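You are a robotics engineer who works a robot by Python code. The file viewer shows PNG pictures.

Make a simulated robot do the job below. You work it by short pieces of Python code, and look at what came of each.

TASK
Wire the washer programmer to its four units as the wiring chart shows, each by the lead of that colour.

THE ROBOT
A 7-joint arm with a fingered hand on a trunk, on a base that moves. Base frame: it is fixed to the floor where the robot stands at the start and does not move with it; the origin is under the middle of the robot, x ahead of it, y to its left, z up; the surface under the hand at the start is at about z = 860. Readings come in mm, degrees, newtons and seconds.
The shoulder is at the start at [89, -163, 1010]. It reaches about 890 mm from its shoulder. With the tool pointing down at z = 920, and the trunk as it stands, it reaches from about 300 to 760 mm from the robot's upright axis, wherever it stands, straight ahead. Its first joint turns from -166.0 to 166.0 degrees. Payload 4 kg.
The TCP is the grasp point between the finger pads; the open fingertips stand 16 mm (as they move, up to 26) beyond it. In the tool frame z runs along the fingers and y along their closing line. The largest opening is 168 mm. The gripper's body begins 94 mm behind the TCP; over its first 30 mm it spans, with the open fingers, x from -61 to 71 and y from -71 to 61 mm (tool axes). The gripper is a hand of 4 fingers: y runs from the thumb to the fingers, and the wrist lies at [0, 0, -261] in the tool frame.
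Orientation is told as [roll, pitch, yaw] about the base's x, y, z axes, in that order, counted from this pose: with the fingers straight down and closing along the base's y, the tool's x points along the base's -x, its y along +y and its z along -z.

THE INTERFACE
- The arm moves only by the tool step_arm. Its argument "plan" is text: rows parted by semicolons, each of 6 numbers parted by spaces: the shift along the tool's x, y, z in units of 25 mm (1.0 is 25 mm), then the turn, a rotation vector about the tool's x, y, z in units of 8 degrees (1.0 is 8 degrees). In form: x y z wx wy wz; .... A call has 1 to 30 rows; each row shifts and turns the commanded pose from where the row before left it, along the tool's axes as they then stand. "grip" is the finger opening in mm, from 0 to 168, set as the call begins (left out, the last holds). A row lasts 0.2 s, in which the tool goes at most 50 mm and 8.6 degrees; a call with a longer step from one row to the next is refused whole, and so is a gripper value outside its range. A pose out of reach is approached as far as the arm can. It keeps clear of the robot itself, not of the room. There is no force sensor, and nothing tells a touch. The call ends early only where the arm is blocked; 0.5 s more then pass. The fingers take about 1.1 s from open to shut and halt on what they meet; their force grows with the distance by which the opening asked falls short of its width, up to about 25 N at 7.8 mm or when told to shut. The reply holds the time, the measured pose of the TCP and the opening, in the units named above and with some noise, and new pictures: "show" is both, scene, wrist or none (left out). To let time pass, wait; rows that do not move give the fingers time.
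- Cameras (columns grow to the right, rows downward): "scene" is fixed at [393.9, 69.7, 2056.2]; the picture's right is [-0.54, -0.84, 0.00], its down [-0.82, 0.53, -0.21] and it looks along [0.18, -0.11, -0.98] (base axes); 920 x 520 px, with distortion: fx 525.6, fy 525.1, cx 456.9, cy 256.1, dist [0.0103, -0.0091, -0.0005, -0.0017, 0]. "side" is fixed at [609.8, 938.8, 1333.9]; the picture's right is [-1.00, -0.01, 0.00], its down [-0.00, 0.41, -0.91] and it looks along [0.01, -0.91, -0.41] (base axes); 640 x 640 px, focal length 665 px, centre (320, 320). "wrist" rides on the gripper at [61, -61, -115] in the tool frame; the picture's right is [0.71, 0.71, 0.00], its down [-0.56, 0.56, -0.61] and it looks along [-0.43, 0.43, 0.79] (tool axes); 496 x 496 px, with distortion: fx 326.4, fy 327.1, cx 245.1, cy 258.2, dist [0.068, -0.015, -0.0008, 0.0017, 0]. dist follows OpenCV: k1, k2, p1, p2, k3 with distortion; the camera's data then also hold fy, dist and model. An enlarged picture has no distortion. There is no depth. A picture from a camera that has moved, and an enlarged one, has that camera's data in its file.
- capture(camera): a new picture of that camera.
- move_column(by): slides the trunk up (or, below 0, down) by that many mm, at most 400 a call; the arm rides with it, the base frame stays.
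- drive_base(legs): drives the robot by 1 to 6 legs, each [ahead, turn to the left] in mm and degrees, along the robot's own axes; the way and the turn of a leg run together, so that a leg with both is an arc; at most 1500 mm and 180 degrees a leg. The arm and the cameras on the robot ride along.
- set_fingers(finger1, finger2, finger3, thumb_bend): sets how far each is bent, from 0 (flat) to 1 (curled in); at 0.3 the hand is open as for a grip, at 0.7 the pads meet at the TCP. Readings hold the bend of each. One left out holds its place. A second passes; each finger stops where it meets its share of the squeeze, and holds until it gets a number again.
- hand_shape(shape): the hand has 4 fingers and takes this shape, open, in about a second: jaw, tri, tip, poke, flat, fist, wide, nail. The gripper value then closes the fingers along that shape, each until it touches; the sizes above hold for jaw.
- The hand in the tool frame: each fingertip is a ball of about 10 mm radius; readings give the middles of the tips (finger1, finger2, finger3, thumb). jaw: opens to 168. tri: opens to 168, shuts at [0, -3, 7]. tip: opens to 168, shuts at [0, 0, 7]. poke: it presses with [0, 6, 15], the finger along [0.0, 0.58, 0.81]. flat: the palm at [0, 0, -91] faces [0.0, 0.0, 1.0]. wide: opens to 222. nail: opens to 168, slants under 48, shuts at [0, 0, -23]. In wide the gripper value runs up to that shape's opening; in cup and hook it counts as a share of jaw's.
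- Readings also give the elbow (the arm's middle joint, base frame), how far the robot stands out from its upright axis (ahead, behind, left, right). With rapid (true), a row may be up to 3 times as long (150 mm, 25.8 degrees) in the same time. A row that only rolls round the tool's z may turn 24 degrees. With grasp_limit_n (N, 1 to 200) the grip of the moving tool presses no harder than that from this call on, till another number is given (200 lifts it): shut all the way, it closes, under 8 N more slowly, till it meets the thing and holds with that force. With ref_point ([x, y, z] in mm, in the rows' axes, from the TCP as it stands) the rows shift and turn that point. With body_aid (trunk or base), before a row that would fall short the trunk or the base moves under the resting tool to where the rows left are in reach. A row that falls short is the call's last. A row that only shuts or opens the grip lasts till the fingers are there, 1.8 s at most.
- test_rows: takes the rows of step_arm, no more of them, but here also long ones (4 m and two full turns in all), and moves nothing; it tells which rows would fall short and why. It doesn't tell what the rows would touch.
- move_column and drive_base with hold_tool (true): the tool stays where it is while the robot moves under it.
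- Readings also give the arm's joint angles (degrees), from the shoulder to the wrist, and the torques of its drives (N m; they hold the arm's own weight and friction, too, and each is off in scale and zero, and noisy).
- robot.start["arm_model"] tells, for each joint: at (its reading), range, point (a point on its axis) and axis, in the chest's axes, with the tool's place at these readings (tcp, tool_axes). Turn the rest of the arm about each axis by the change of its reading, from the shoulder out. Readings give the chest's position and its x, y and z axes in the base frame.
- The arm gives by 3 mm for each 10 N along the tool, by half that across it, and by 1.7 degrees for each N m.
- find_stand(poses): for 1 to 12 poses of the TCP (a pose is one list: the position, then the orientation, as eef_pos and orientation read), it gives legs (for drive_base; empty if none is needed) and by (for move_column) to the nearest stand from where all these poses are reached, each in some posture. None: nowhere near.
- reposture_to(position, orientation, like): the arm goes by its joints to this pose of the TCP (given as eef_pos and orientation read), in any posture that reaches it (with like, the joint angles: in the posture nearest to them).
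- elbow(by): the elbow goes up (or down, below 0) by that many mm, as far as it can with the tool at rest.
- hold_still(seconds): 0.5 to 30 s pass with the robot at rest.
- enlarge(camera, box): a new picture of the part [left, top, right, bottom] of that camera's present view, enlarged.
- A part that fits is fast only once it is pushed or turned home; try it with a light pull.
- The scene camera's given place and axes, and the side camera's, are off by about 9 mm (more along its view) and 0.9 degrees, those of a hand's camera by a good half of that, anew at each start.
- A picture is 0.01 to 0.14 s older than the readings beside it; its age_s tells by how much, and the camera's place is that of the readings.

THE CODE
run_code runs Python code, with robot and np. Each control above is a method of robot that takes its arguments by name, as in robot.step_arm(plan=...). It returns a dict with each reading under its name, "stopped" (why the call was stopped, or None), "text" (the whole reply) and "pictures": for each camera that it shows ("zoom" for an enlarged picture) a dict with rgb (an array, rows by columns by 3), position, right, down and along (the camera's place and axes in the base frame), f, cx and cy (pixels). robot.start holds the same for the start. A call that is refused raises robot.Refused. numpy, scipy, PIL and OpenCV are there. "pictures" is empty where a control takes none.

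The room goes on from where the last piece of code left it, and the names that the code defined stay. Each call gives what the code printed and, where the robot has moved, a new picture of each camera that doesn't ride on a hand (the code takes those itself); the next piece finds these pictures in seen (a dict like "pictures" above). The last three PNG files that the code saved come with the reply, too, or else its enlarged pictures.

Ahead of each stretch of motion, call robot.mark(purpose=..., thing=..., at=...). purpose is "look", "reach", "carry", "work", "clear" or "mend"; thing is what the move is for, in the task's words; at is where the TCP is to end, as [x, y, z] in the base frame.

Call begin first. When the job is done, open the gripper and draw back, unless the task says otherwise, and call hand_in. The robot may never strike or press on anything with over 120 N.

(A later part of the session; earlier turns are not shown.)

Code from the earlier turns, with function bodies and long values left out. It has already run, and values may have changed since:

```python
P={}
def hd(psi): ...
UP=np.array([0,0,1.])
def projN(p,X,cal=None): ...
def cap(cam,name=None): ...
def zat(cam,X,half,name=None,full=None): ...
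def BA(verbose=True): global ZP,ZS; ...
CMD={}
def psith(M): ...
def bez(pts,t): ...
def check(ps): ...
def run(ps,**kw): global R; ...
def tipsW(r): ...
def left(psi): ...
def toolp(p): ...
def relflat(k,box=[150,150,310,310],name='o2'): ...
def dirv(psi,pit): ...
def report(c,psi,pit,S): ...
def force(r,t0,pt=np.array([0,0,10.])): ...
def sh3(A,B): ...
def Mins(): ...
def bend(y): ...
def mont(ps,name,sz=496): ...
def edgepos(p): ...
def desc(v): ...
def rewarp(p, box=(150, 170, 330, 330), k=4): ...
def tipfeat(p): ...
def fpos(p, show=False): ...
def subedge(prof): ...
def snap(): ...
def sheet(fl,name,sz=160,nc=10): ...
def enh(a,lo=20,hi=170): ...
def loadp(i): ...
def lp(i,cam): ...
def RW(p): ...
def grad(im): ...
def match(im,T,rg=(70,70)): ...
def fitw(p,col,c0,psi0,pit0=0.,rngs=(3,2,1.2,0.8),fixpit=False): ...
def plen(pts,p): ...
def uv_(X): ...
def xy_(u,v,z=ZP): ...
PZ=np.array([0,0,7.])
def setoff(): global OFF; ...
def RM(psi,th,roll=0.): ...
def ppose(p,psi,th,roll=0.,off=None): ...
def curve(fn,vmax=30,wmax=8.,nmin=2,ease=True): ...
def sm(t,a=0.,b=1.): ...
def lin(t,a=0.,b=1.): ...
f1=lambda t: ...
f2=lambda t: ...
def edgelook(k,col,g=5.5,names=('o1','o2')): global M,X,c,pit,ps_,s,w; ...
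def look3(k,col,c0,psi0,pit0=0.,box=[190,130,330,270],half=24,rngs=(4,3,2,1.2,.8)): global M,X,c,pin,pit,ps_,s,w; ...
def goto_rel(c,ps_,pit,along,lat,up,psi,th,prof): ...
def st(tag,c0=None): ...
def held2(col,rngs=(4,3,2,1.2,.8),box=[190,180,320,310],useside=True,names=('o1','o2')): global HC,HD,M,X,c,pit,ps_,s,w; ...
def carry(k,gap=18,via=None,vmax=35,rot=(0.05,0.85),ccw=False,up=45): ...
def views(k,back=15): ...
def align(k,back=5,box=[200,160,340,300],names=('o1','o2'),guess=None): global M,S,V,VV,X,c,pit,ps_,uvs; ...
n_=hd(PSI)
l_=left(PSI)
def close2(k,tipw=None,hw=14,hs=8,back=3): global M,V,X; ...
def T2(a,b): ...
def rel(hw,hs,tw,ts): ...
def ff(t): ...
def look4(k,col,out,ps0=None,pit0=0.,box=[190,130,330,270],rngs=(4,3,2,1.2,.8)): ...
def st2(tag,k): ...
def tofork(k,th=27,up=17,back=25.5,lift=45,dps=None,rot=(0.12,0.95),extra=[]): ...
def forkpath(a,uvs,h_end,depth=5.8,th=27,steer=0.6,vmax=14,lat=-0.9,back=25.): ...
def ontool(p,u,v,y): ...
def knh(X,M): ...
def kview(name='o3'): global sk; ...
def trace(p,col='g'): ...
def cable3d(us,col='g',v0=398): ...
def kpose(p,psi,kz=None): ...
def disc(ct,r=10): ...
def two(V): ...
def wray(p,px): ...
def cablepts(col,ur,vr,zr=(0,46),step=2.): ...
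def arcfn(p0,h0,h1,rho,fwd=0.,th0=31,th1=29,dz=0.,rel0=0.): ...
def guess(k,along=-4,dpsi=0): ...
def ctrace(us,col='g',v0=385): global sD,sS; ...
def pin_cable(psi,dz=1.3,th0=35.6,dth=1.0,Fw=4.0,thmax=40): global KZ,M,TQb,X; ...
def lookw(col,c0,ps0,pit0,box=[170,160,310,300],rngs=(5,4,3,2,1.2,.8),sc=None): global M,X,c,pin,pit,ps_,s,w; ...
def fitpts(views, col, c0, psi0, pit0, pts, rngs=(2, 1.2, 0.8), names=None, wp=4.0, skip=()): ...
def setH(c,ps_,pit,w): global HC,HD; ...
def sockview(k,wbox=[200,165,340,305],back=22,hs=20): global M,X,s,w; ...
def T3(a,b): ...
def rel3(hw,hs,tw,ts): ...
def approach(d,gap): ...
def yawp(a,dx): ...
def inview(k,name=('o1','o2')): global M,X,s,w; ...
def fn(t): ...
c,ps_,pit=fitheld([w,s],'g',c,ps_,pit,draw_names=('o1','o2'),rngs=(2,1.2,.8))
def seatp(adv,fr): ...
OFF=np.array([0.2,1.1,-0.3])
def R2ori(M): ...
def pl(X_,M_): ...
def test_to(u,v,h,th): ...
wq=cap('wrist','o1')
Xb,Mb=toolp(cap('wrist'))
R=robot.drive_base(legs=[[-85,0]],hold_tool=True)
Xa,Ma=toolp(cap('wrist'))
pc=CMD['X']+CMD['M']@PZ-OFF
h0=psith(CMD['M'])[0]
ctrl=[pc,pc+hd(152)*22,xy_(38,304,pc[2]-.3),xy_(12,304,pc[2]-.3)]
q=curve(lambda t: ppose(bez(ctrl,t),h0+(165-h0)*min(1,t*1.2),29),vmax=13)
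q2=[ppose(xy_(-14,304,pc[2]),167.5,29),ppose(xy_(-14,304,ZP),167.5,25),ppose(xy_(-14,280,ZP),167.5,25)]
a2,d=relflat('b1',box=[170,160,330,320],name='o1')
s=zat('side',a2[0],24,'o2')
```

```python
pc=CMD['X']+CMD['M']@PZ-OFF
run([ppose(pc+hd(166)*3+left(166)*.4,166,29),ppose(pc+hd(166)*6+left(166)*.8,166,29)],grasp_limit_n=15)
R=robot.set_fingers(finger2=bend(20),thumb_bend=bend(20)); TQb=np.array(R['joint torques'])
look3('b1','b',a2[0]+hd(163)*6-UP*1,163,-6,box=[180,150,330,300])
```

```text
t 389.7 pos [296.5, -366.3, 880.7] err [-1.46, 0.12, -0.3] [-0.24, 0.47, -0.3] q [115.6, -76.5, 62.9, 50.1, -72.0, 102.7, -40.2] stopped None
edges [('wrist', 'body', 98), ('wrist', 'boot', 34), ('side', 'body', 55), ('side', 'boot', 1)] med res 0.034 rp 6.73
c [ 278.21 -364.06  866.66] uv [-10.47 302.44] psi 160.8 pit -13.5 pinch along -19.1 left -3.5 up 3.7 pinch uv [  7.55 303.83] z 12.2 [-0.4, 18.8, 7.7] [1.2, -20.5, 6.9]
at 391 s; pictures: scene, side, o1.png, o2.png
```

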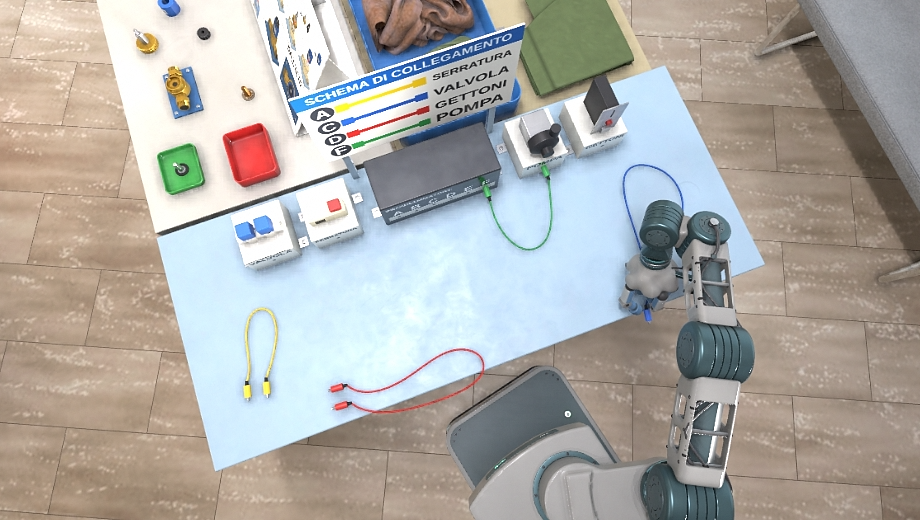

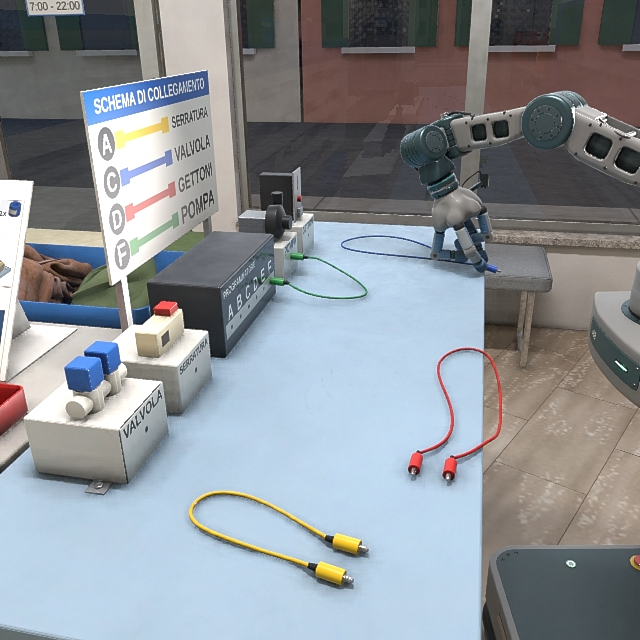

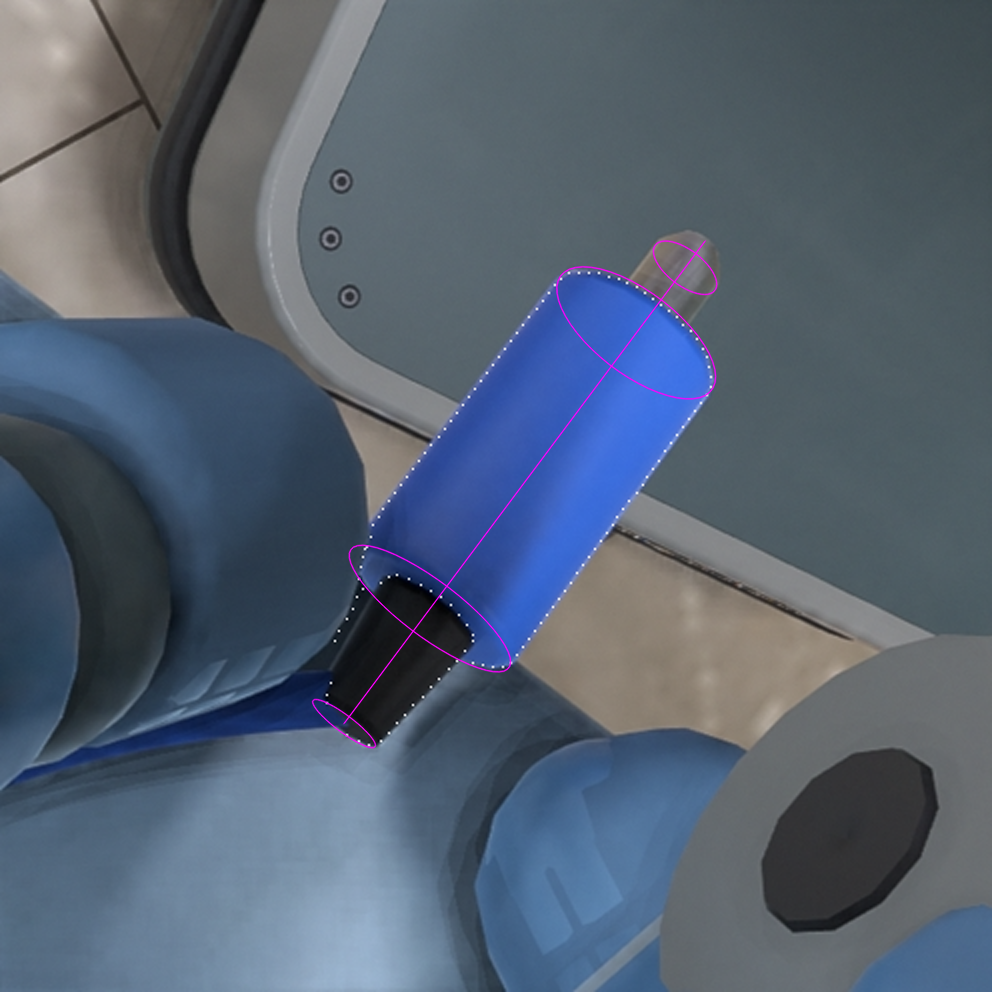

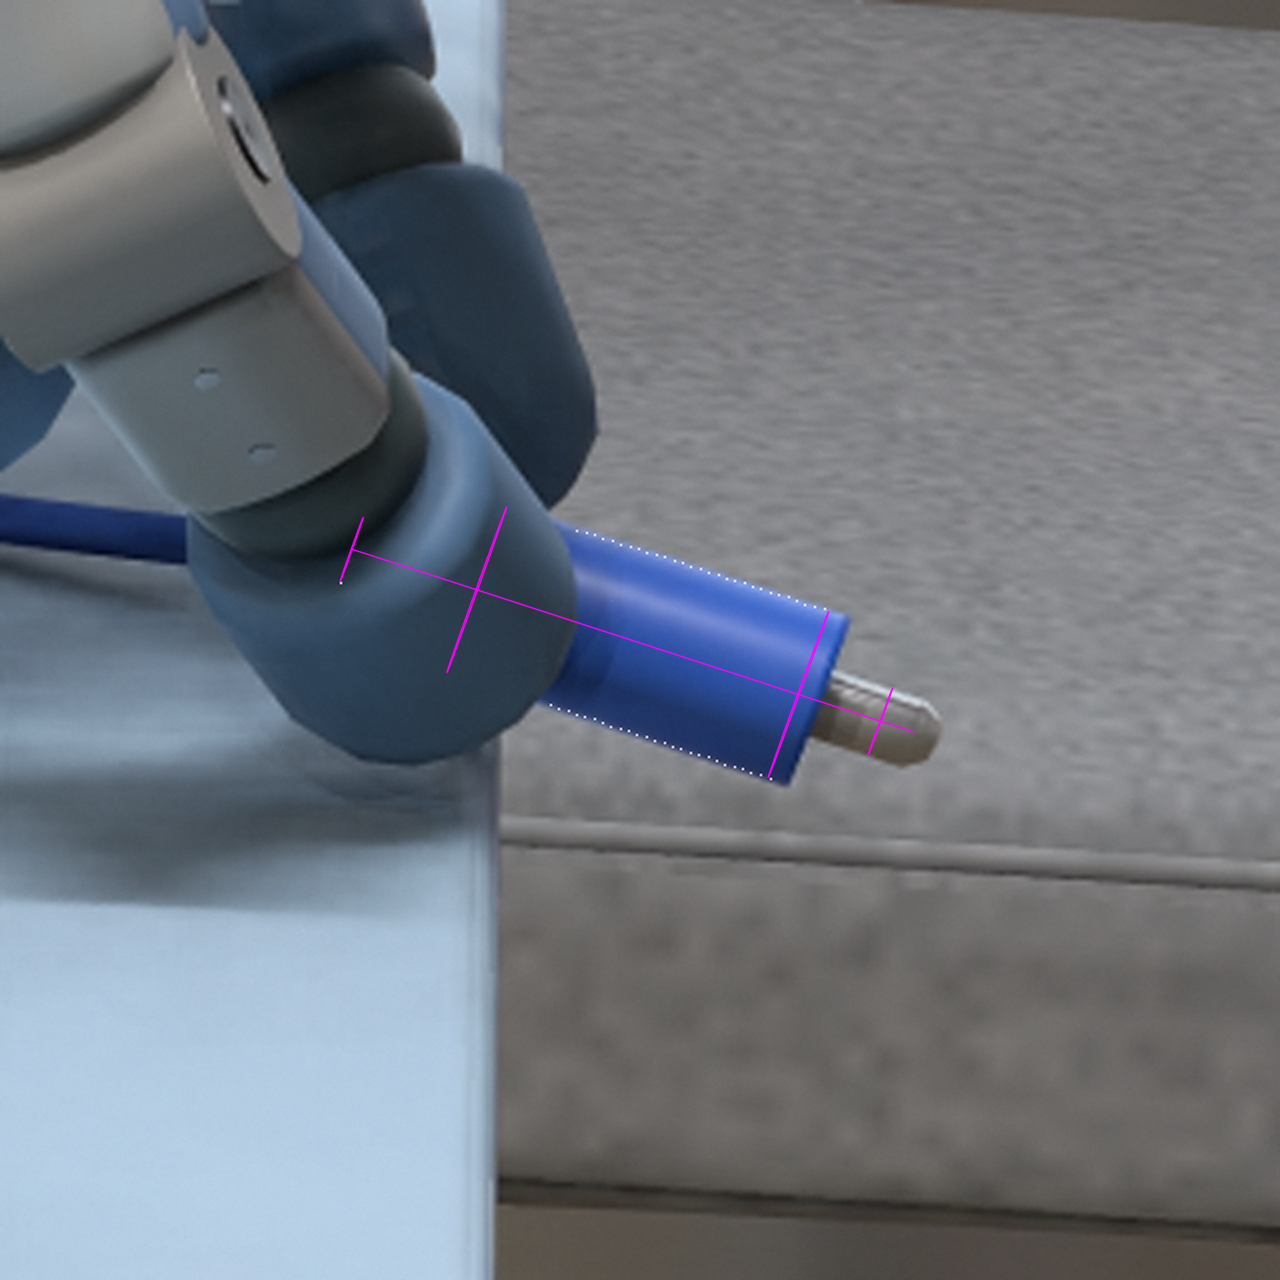

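```python
q=goto_rel(c,ps_,pit,-0.3,1.8,0.,164.5,24,[(0.3,0),(0.62,0.0),(0.9,0.4),(1,1)])
print(check(q).split('\n')[0]); robot.mark(purpose='reach',thing='first plug of the blue lead',at=q[-1][0].round().tolist())
run(q); print(force(R,TQb))
look3('b1','b',c,ps_,pit,box=[180,170,320,310])
```

```text
every row is in reach
t 392.2 pos [278.9, -366.4, 872.6] err [-0.3, -0.77, -0.69] [-0.07, 0.43, -0.32] q [129.9, -88.5, 68.0, 41.3, -75.1, 100.9, -38.6] stopped None
[-1.3  0.7  0.2]
edges [('wrist', 'body', 102), ('wrist', 'boot', 29), ('side', 'body', 7), ('side', 'boot', 4)] med res 0.038 rp 6.78
c [ 277.82 -363.09  865.45] uv [-11.05 303.3 ] psi 162.0 pit -11.1 pinch along -1.4 left 2.3 up 1.3 pinch uv [-10.16 300.95] z 4.5 [0.1, 19.5, 6.6] [1.2, -20.5, 6.9]
at 392 s; pictures: scene, side, o1.png, o2.png
```

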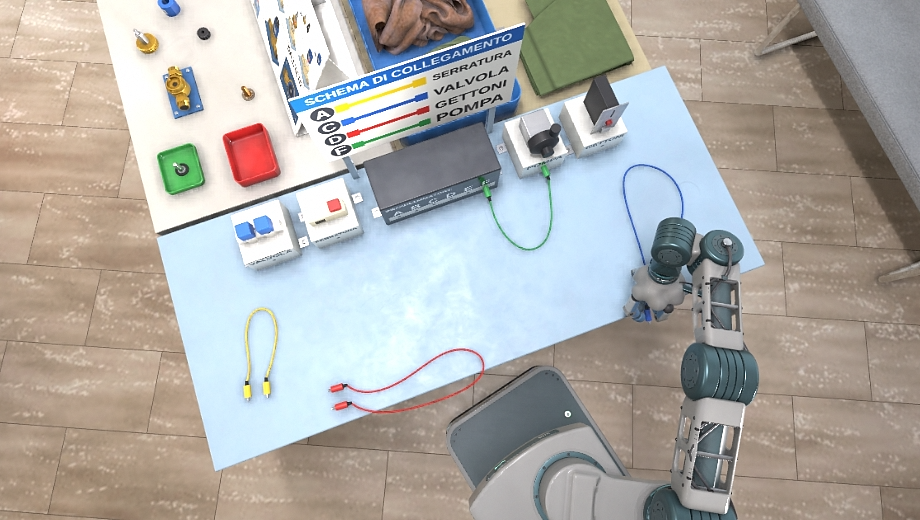

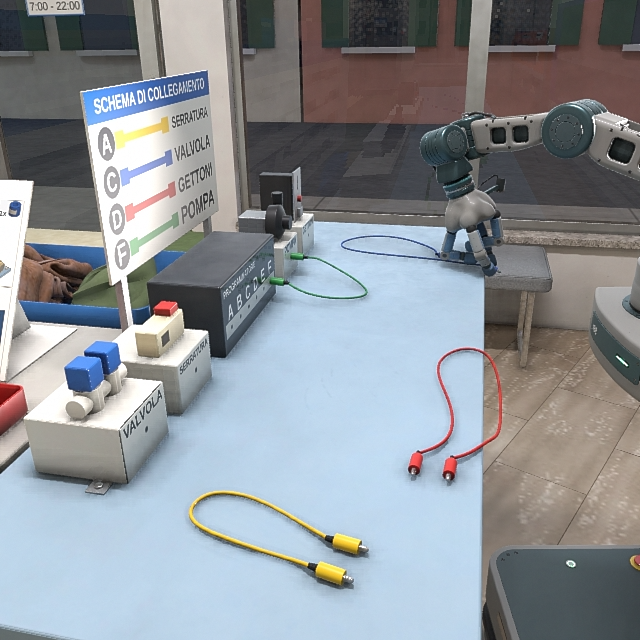

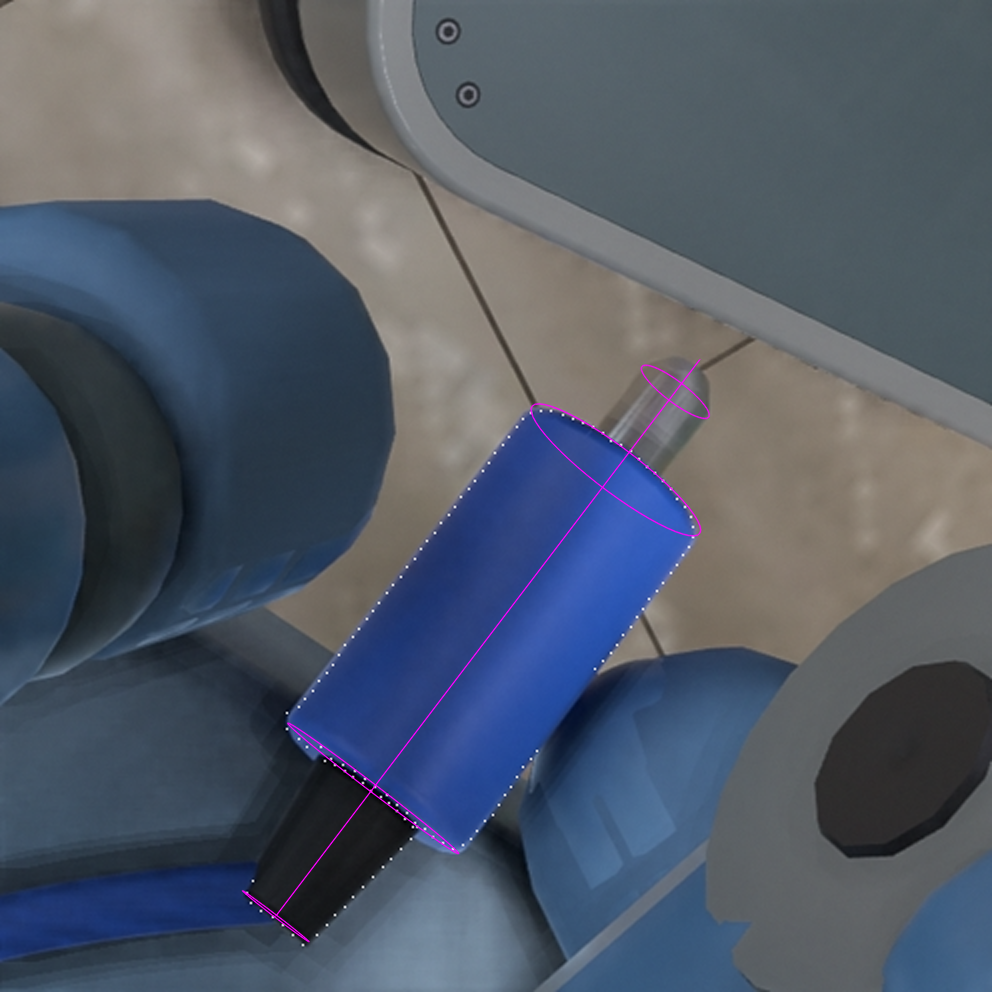

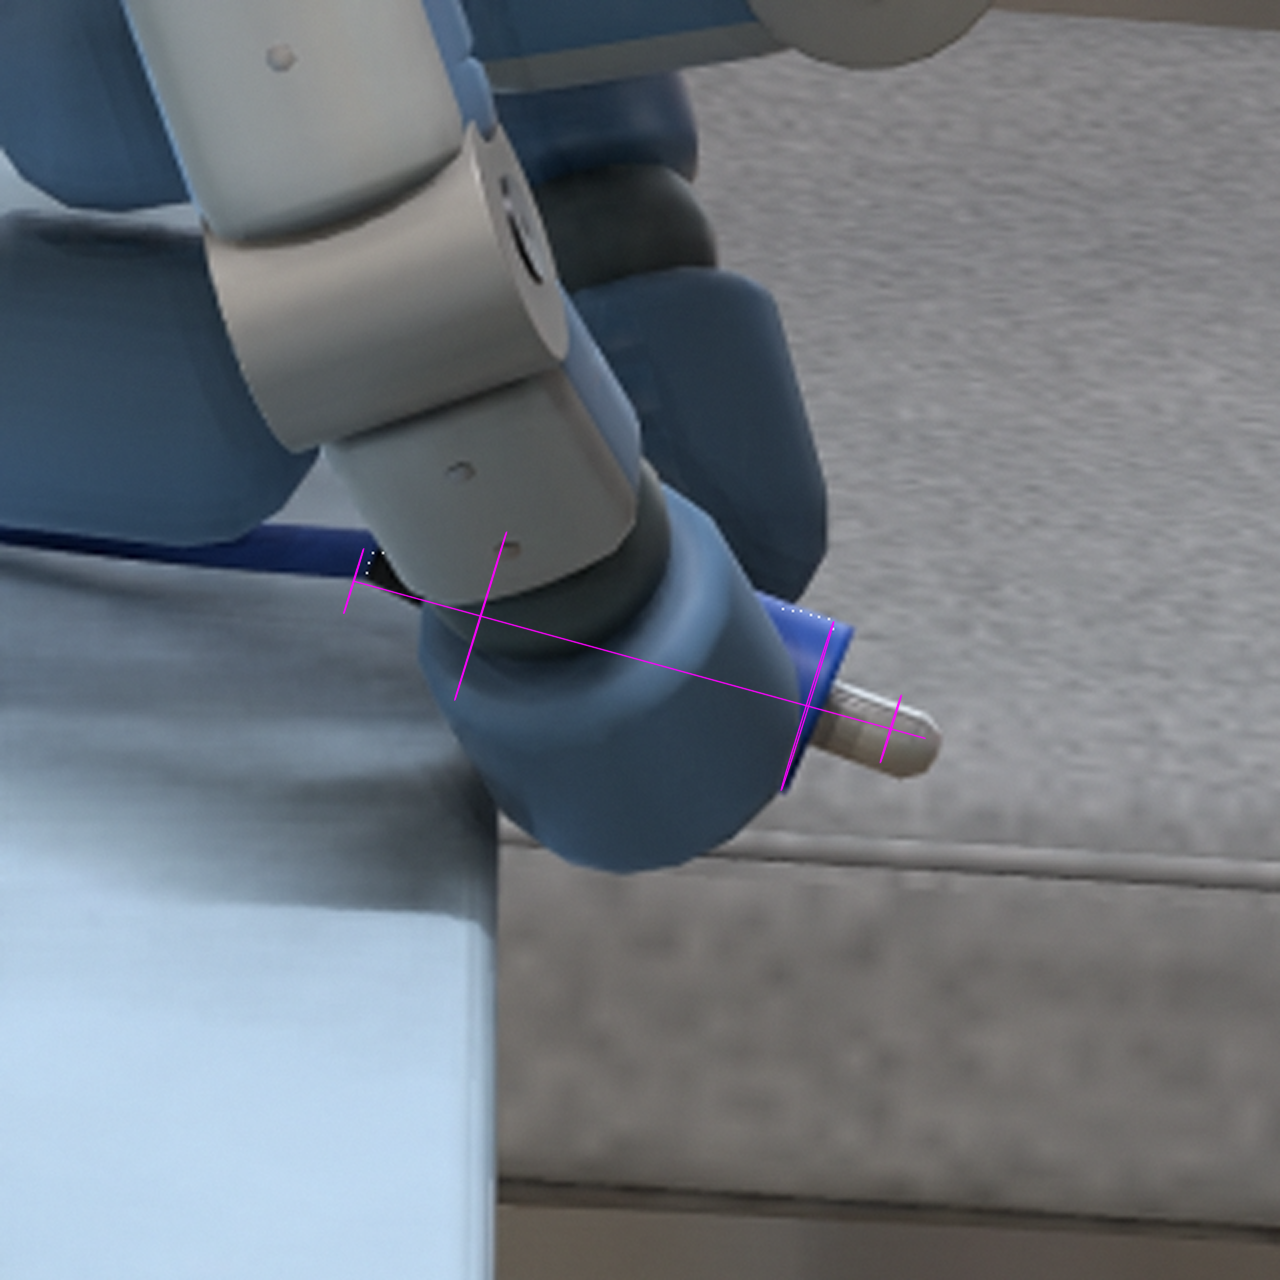

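```python
run([(CMD['X']+hd(165)*0.9-UP*1.1,CMD['M'])]); print(force(R,TQb))
lookw('b',c,ps_,pit,box=[180,170,320,310]); s0=s
R=robot.set_fingers(finger2=0.72,thumb_bend=0.697); print(R['fingertips'],R['bend'],force(R,TQb))
X,M=toolp(cap('wrist')); HC=M.T@(c-X)+[0,2,0]; HD=M.T@dirv(ps_-4,pit)
held2('b',box=[190,180,320,310],useside=False,names=('o1',)); s=zat('side',c,24); mont([s0,s],'o2',800)
```

```text
t 392.8 pos [276.6, -367.2, 871.1] err [-1.73, -1.81, -1.09] [-0.07, 0.43, -0.32] q [130.2, -88.7, 68.3, 41.1, -75.4, 101.0, -38.5] stopped None
[-0.5 -0.7 -1.1]
edges [('wrist', 'body', 97), ('wrist', 'boot', 29)] med res 0.045 rp 6.77
psi 162.2 pit -11.7 pinch along 0.0 left 2.7 up 0.5 [0.1, 19.5, 6.6] [1.2, -20.5, 6.9]
[[-24.2, 0.0, -52.8], [0.1, 17.5, 10.8], [-24.1, -0.3, -24.7], [0.1, -9.8, 6.4]] [1.0, 0.65, 0.71, 0.69] [-1.  -0.6  0.4]
edges [('wrist', 'body', 81), ('wrist', 'boot', 28)] med res 0.079 rp 6.82
HC [0.   3.35 8.56] HD [ 0.74 -0.17  0.65] grip behind centre -0.0 depth 0.1 lat -0.5 yaw rel 9.6 tilt rel 41.4 c [ 275.8  -362.92  864.69] psi 174.3 pit -16.8
at 394 s; pictures: scene, side, o1.png, o2.png
```

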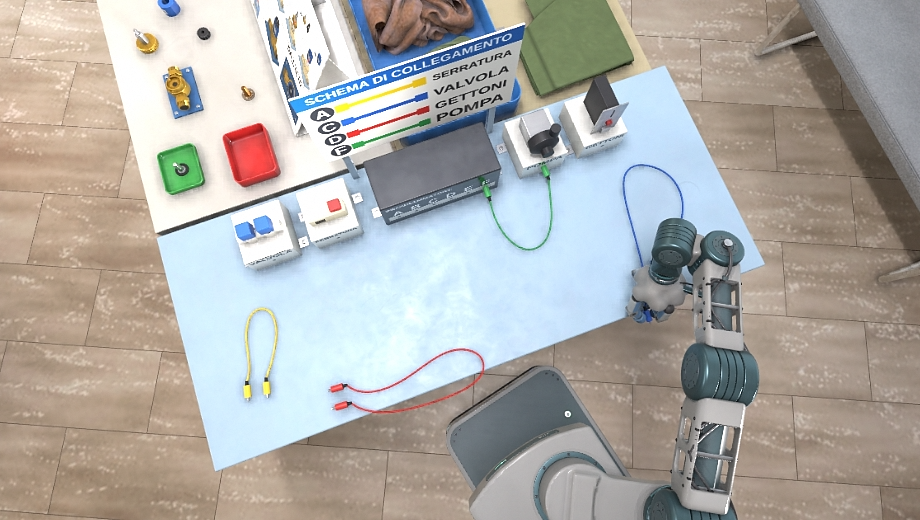

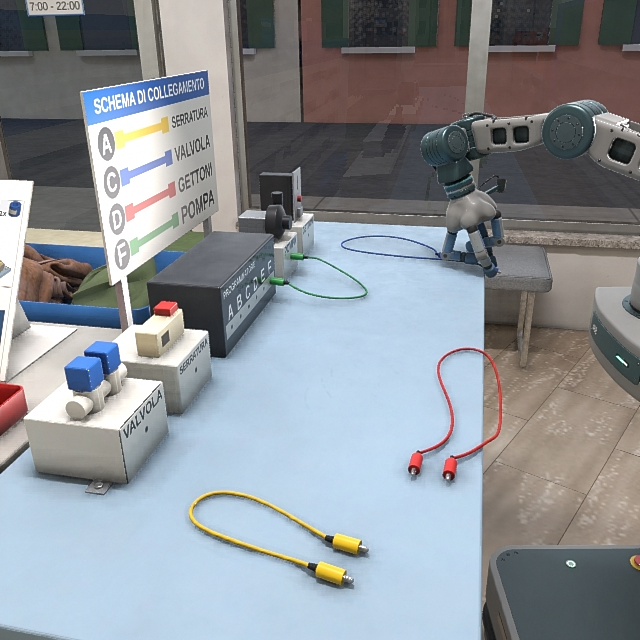

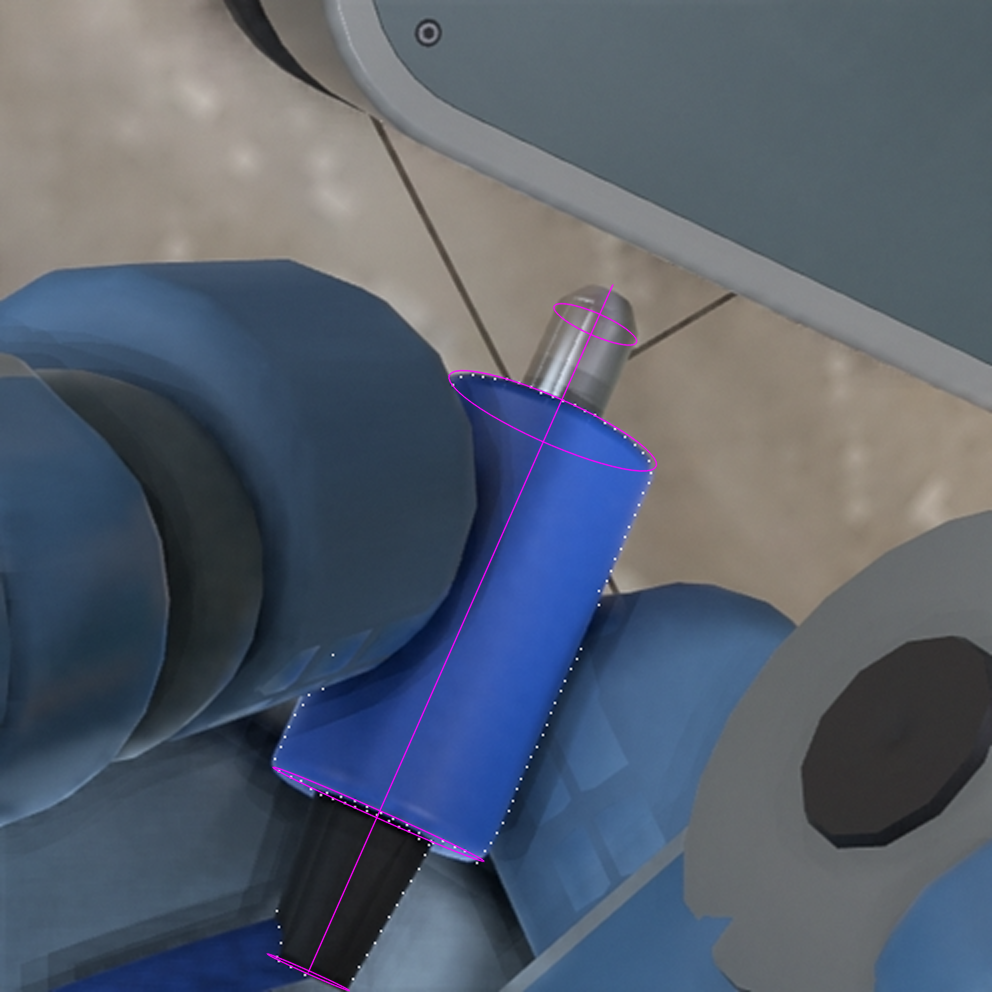

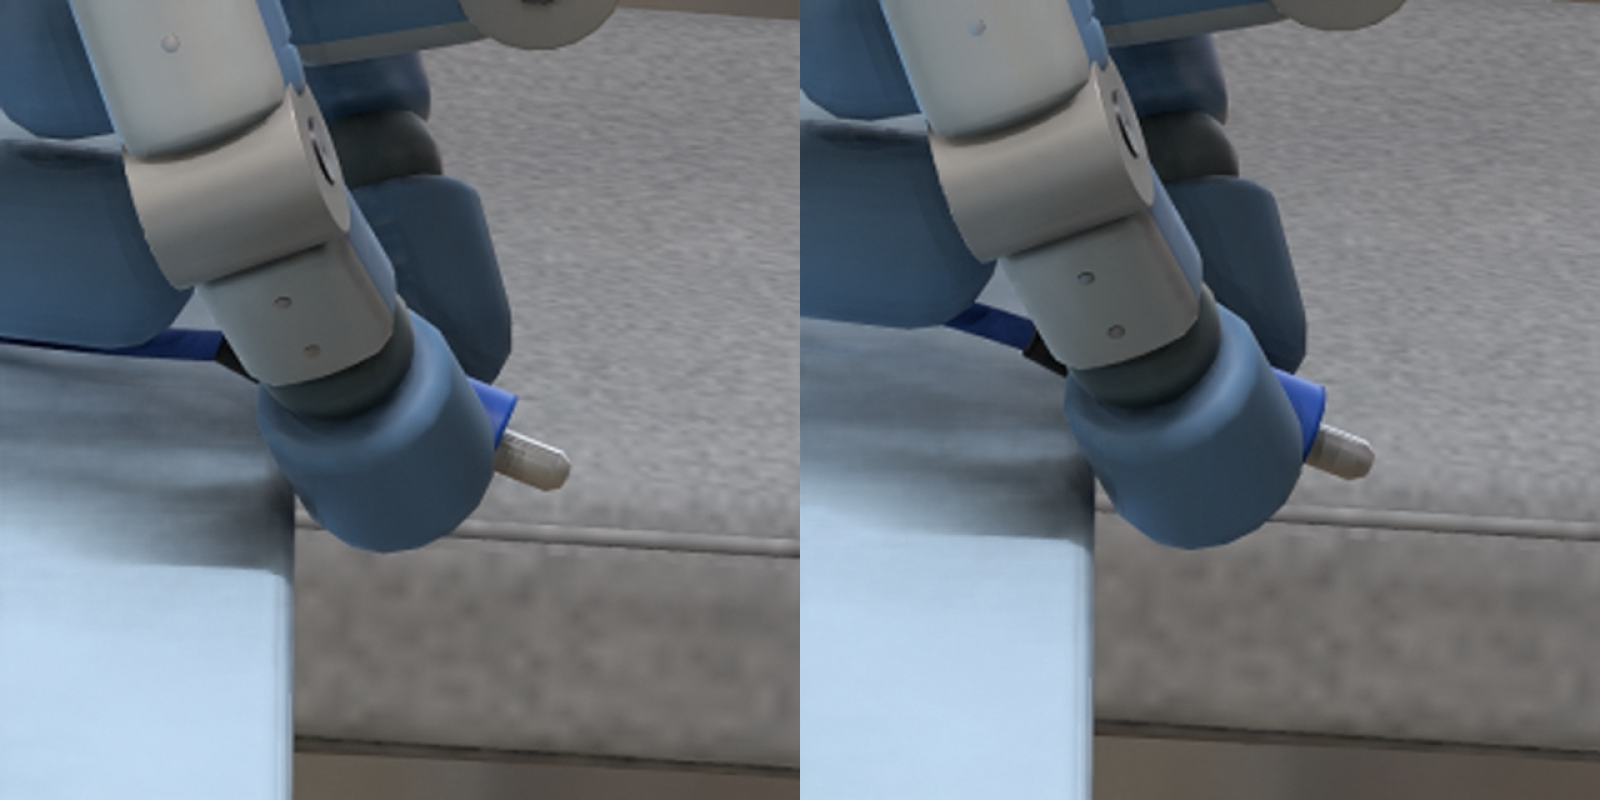

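```python
robot.mark(purpose='carry',thing='first plug of the blue lead to programmer socket C',at=(P['C']-n_*45).round().tolist())
X0=CMD['X'].copy(); M0=CMD['M']; inw=-hd(167.55)
run([(X0+UP*5,M0),(X0+UP*15+inw*4,M0),(X0+UP*26+inw*14,M0)]); print(R['fingertips'])
held2('b',box=[190,180,330,320],useside=True)
```

```text
t 395.1 pos [291.2, -369.5, 897.4] err [-0.8, -1.09, -0.78] [-0.13, 0.56, -0.28] q [126.2, -86.0, 61.9, 46.0, -66.4, 101.0, -46.4] stopped None
[[-24.2, 0.0, -52.8], [0.1, 19.3, 10.1], [-24.1, -0.3, -24.7], [0.1, -9.8, 6.4]]
edges [('wrist', 'body', 79), ('wrist', 'boot', 38), ('side', 'body', 19), ('side', 'boot', 12)] med res 0.088 rp 6.73
HC [0.19 3.2  7.76] HD [ 0.73 -0.16  0.66] grip behind centre -0.0 depth -0.3 lat -1.6 yaw rel 9.3 tilt rel 42.1 c [ 290.01 -365.39  890.89] psi 174.0 pit -17.4
at 395 s; pictures: scene, side, o1.png, o2.png
```

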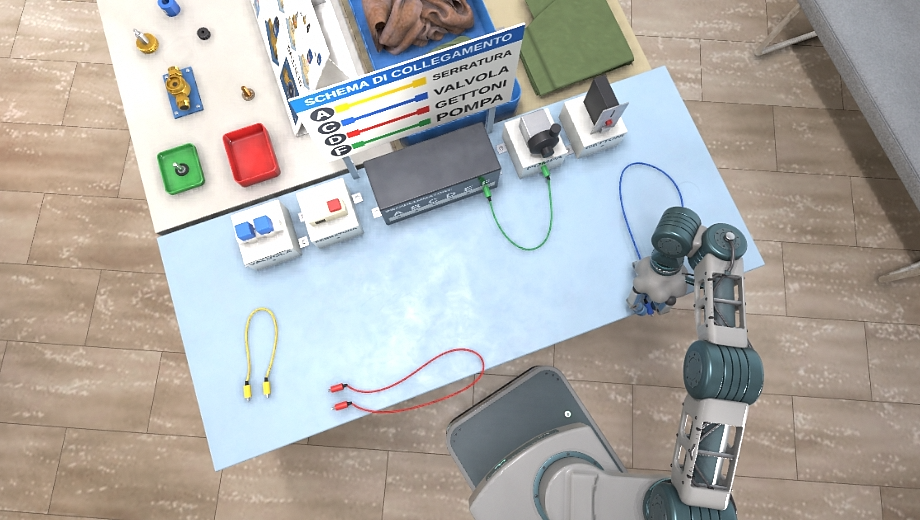

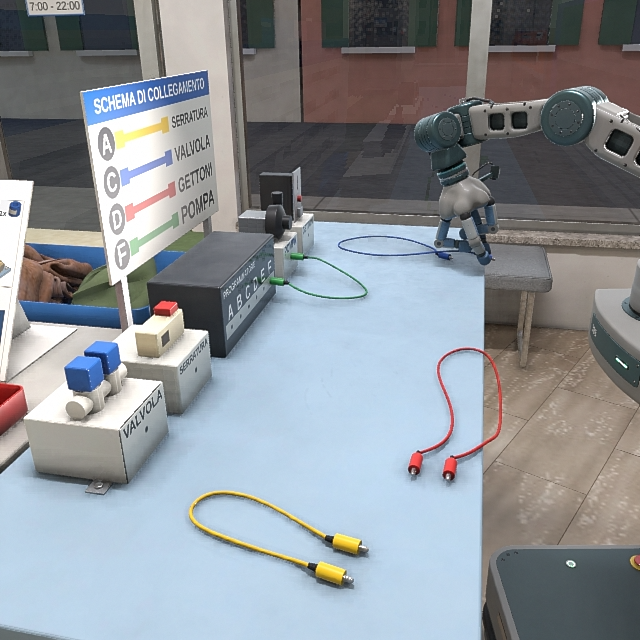

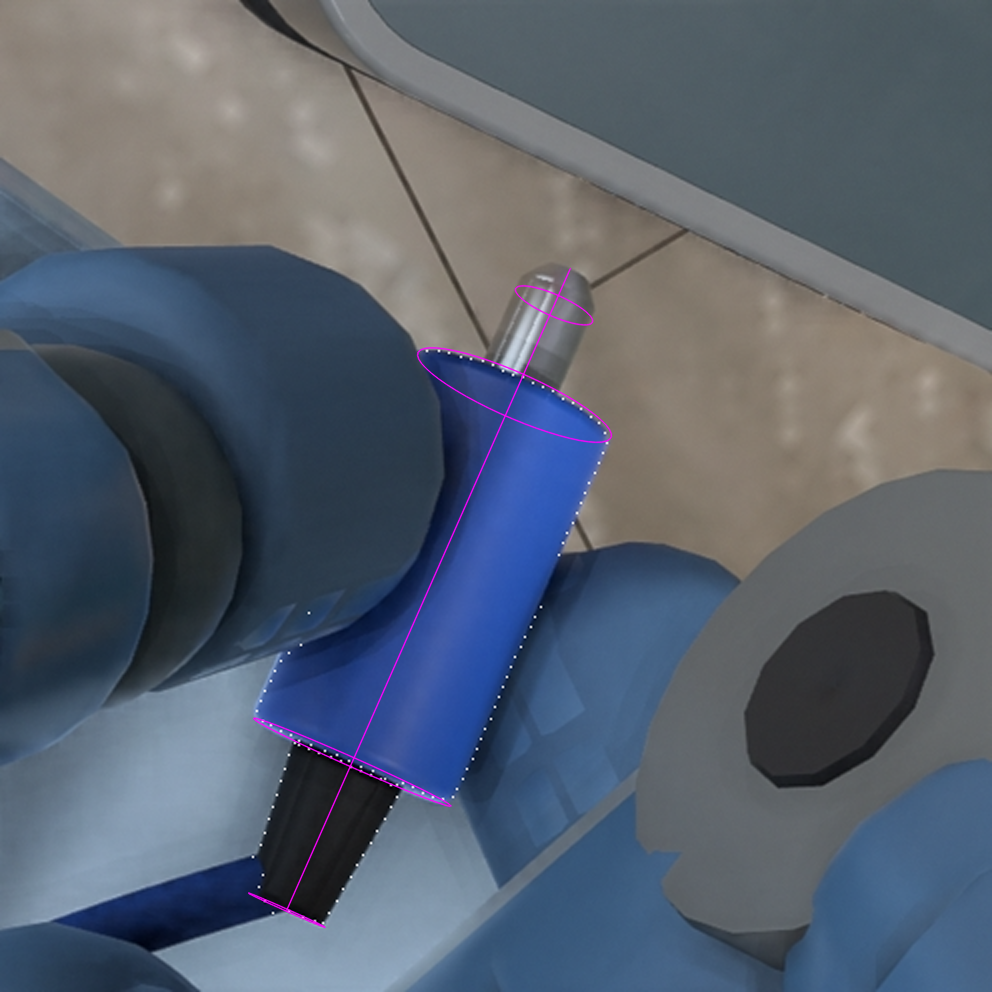

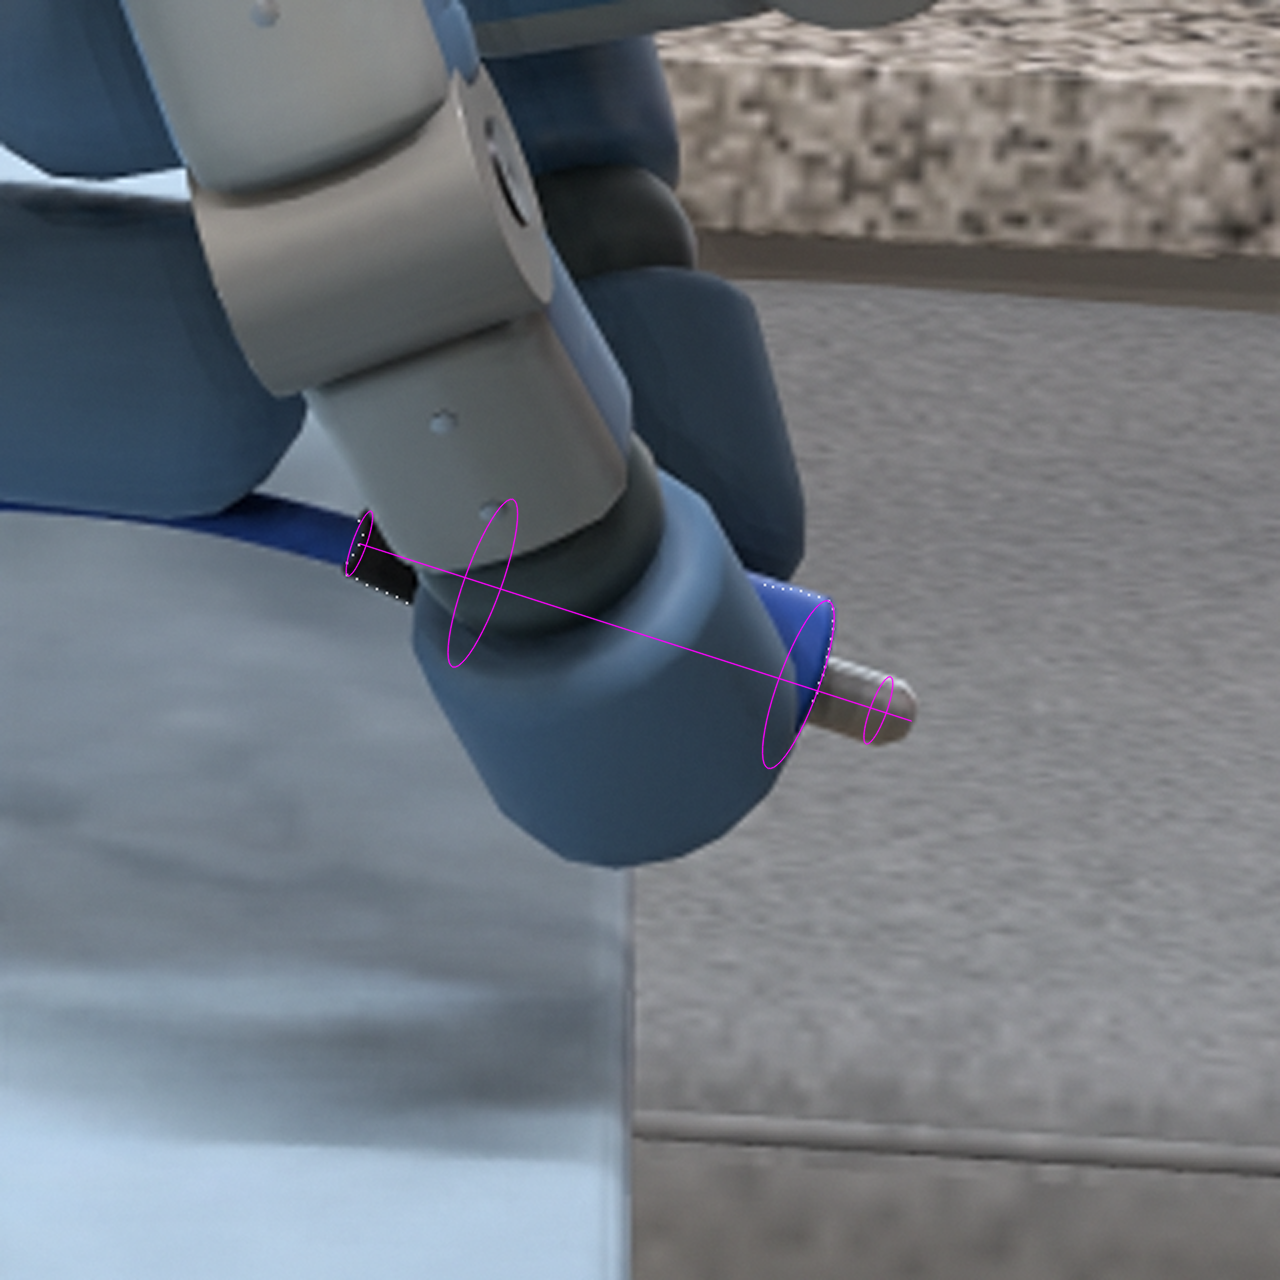

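```python
for k in 'ACD': P[k]=P[k]+l_*2.5+UP*0.8; print(k,P[k],uv_(P[k]))
OFF=np.array([1.2,1.2,-0.6])
ps=carry('C',gap=15,via=[xy_(110,560,930)],rot=(0.05,0.85),up=30)
print(len(ps),check(ps).split('\n')[0])
for X_,M_ in ps[::2]+ps[-1:]:
    print(np.round(uv_(X_+M_@PZ)),(X_+M_@PZ)[2].round(0),np.round(psith(M_)),knh(X_,M_)[2].round(0),np.round(uv_(knh(X_,M_))))
```

```text
A [764.05  -6.05 902.85] [386.76 756.77]
C [746.   -87.66 902.89] [386.73 673.19]
D [ 737.03 -128.47  902.86] [386.78 631.4 ]
27 every row is in reach
[ 11. 314.] 897.0 [165.  24.] 908.0 [102. 309.]
[ 26. 339.] 904.0 [149.  25.] 912.0 [113. 310.]
[ 42. 369.] 909.0 [133.  27.] 915.0 [118. 317.]
[ 59. 402.] 913.0 [117.  29.] 916.0 [119. 331.]
[ 79. 438.] 916.0 [102.  30.] 917.0 [117. 353.]
[101. 475.] 917.0 [86. 32.] 916.0 [115. 382.]
[125. 511.] 918.0 [70. 33.] 915.0 [113. 418.]
[151. 546.] 919.0 [54. 35.] 912.0 [114. 459.]
[179. 578.] 918.0 [39. 36.] 909.0 [120. 505.]
[207. 606.] 917.0 [23. 38.] 906.0 [131. 552.]
[237. 631.] 915.0 [ 7. 39.] 902.0 [149. 599.]
[267. 650.] 913.0 [-9. 41.] 897.0 [173. 644.]
[302. 667.] 910.0 [-22.  42.] 891.0 [209. 682.]
[351. 678.] 903.0 [-22.  42.] 885.0 [258. 693.]
[351. 678.] 903.0 [-22.  42.] 885.0 [258. 693.]
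at 395 s; pictures: scene, side
```

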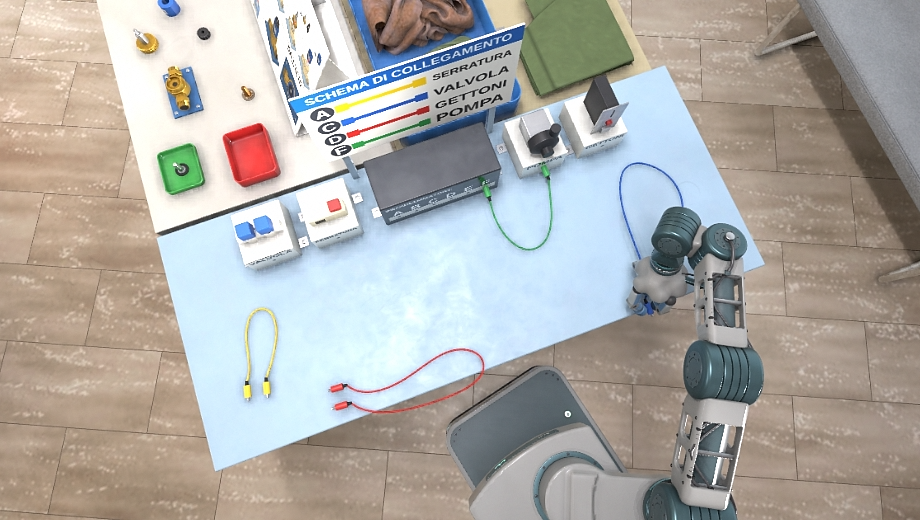

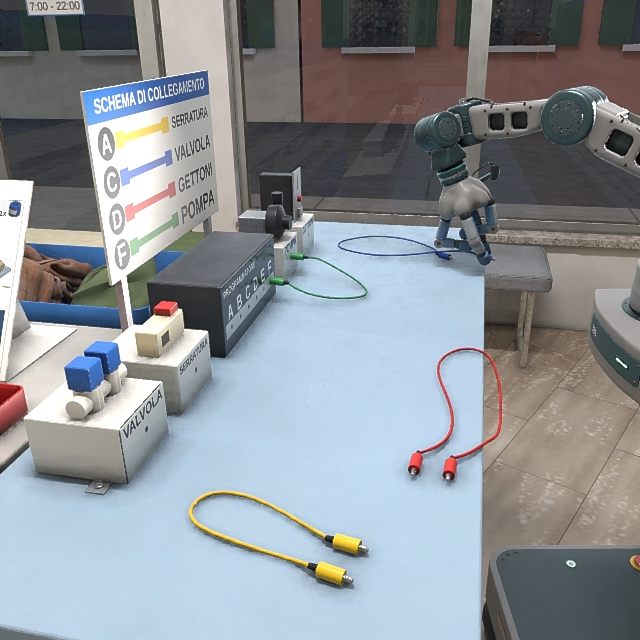

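```python
run(ps); TQb=np.array(R['joint torques']); print(R['fingertips'])
held2('b',box=[190,180,330,320],useside=False,names=None)
sockview('C')
```

```text
t 401.2 pos [708.3, -76.9, 905.3] err [1.06, -3.19, -2.74] [-0.2, 0.42, -0.29] q [42.7, -63.5, 29.4, 112.6, 25.9, 3.9, 123.3] stopped None
[[-24.2, 0.0, -52.8], [0.1, 19.3, 10.1], [-24.1, -0.3, -24.7], [-0.2, -8.9, 4.7]]
edges [('wrist', 'body', 75), ('wrist', 'boot', 37)] med res 0.09 rp 6.68
HC [-0.03  3.28  7.96] HD [ 0.75 -0.18  0.63] grip behind centre 0.7 depth 0.7 lat -1.7 yaw rel 10.5 tilt rel 40.0 c [711.65 -82.46 901.19] psi -11.4 pit 1.7
at 401 s; pictures: scene, side, o1.png, o2.png
```

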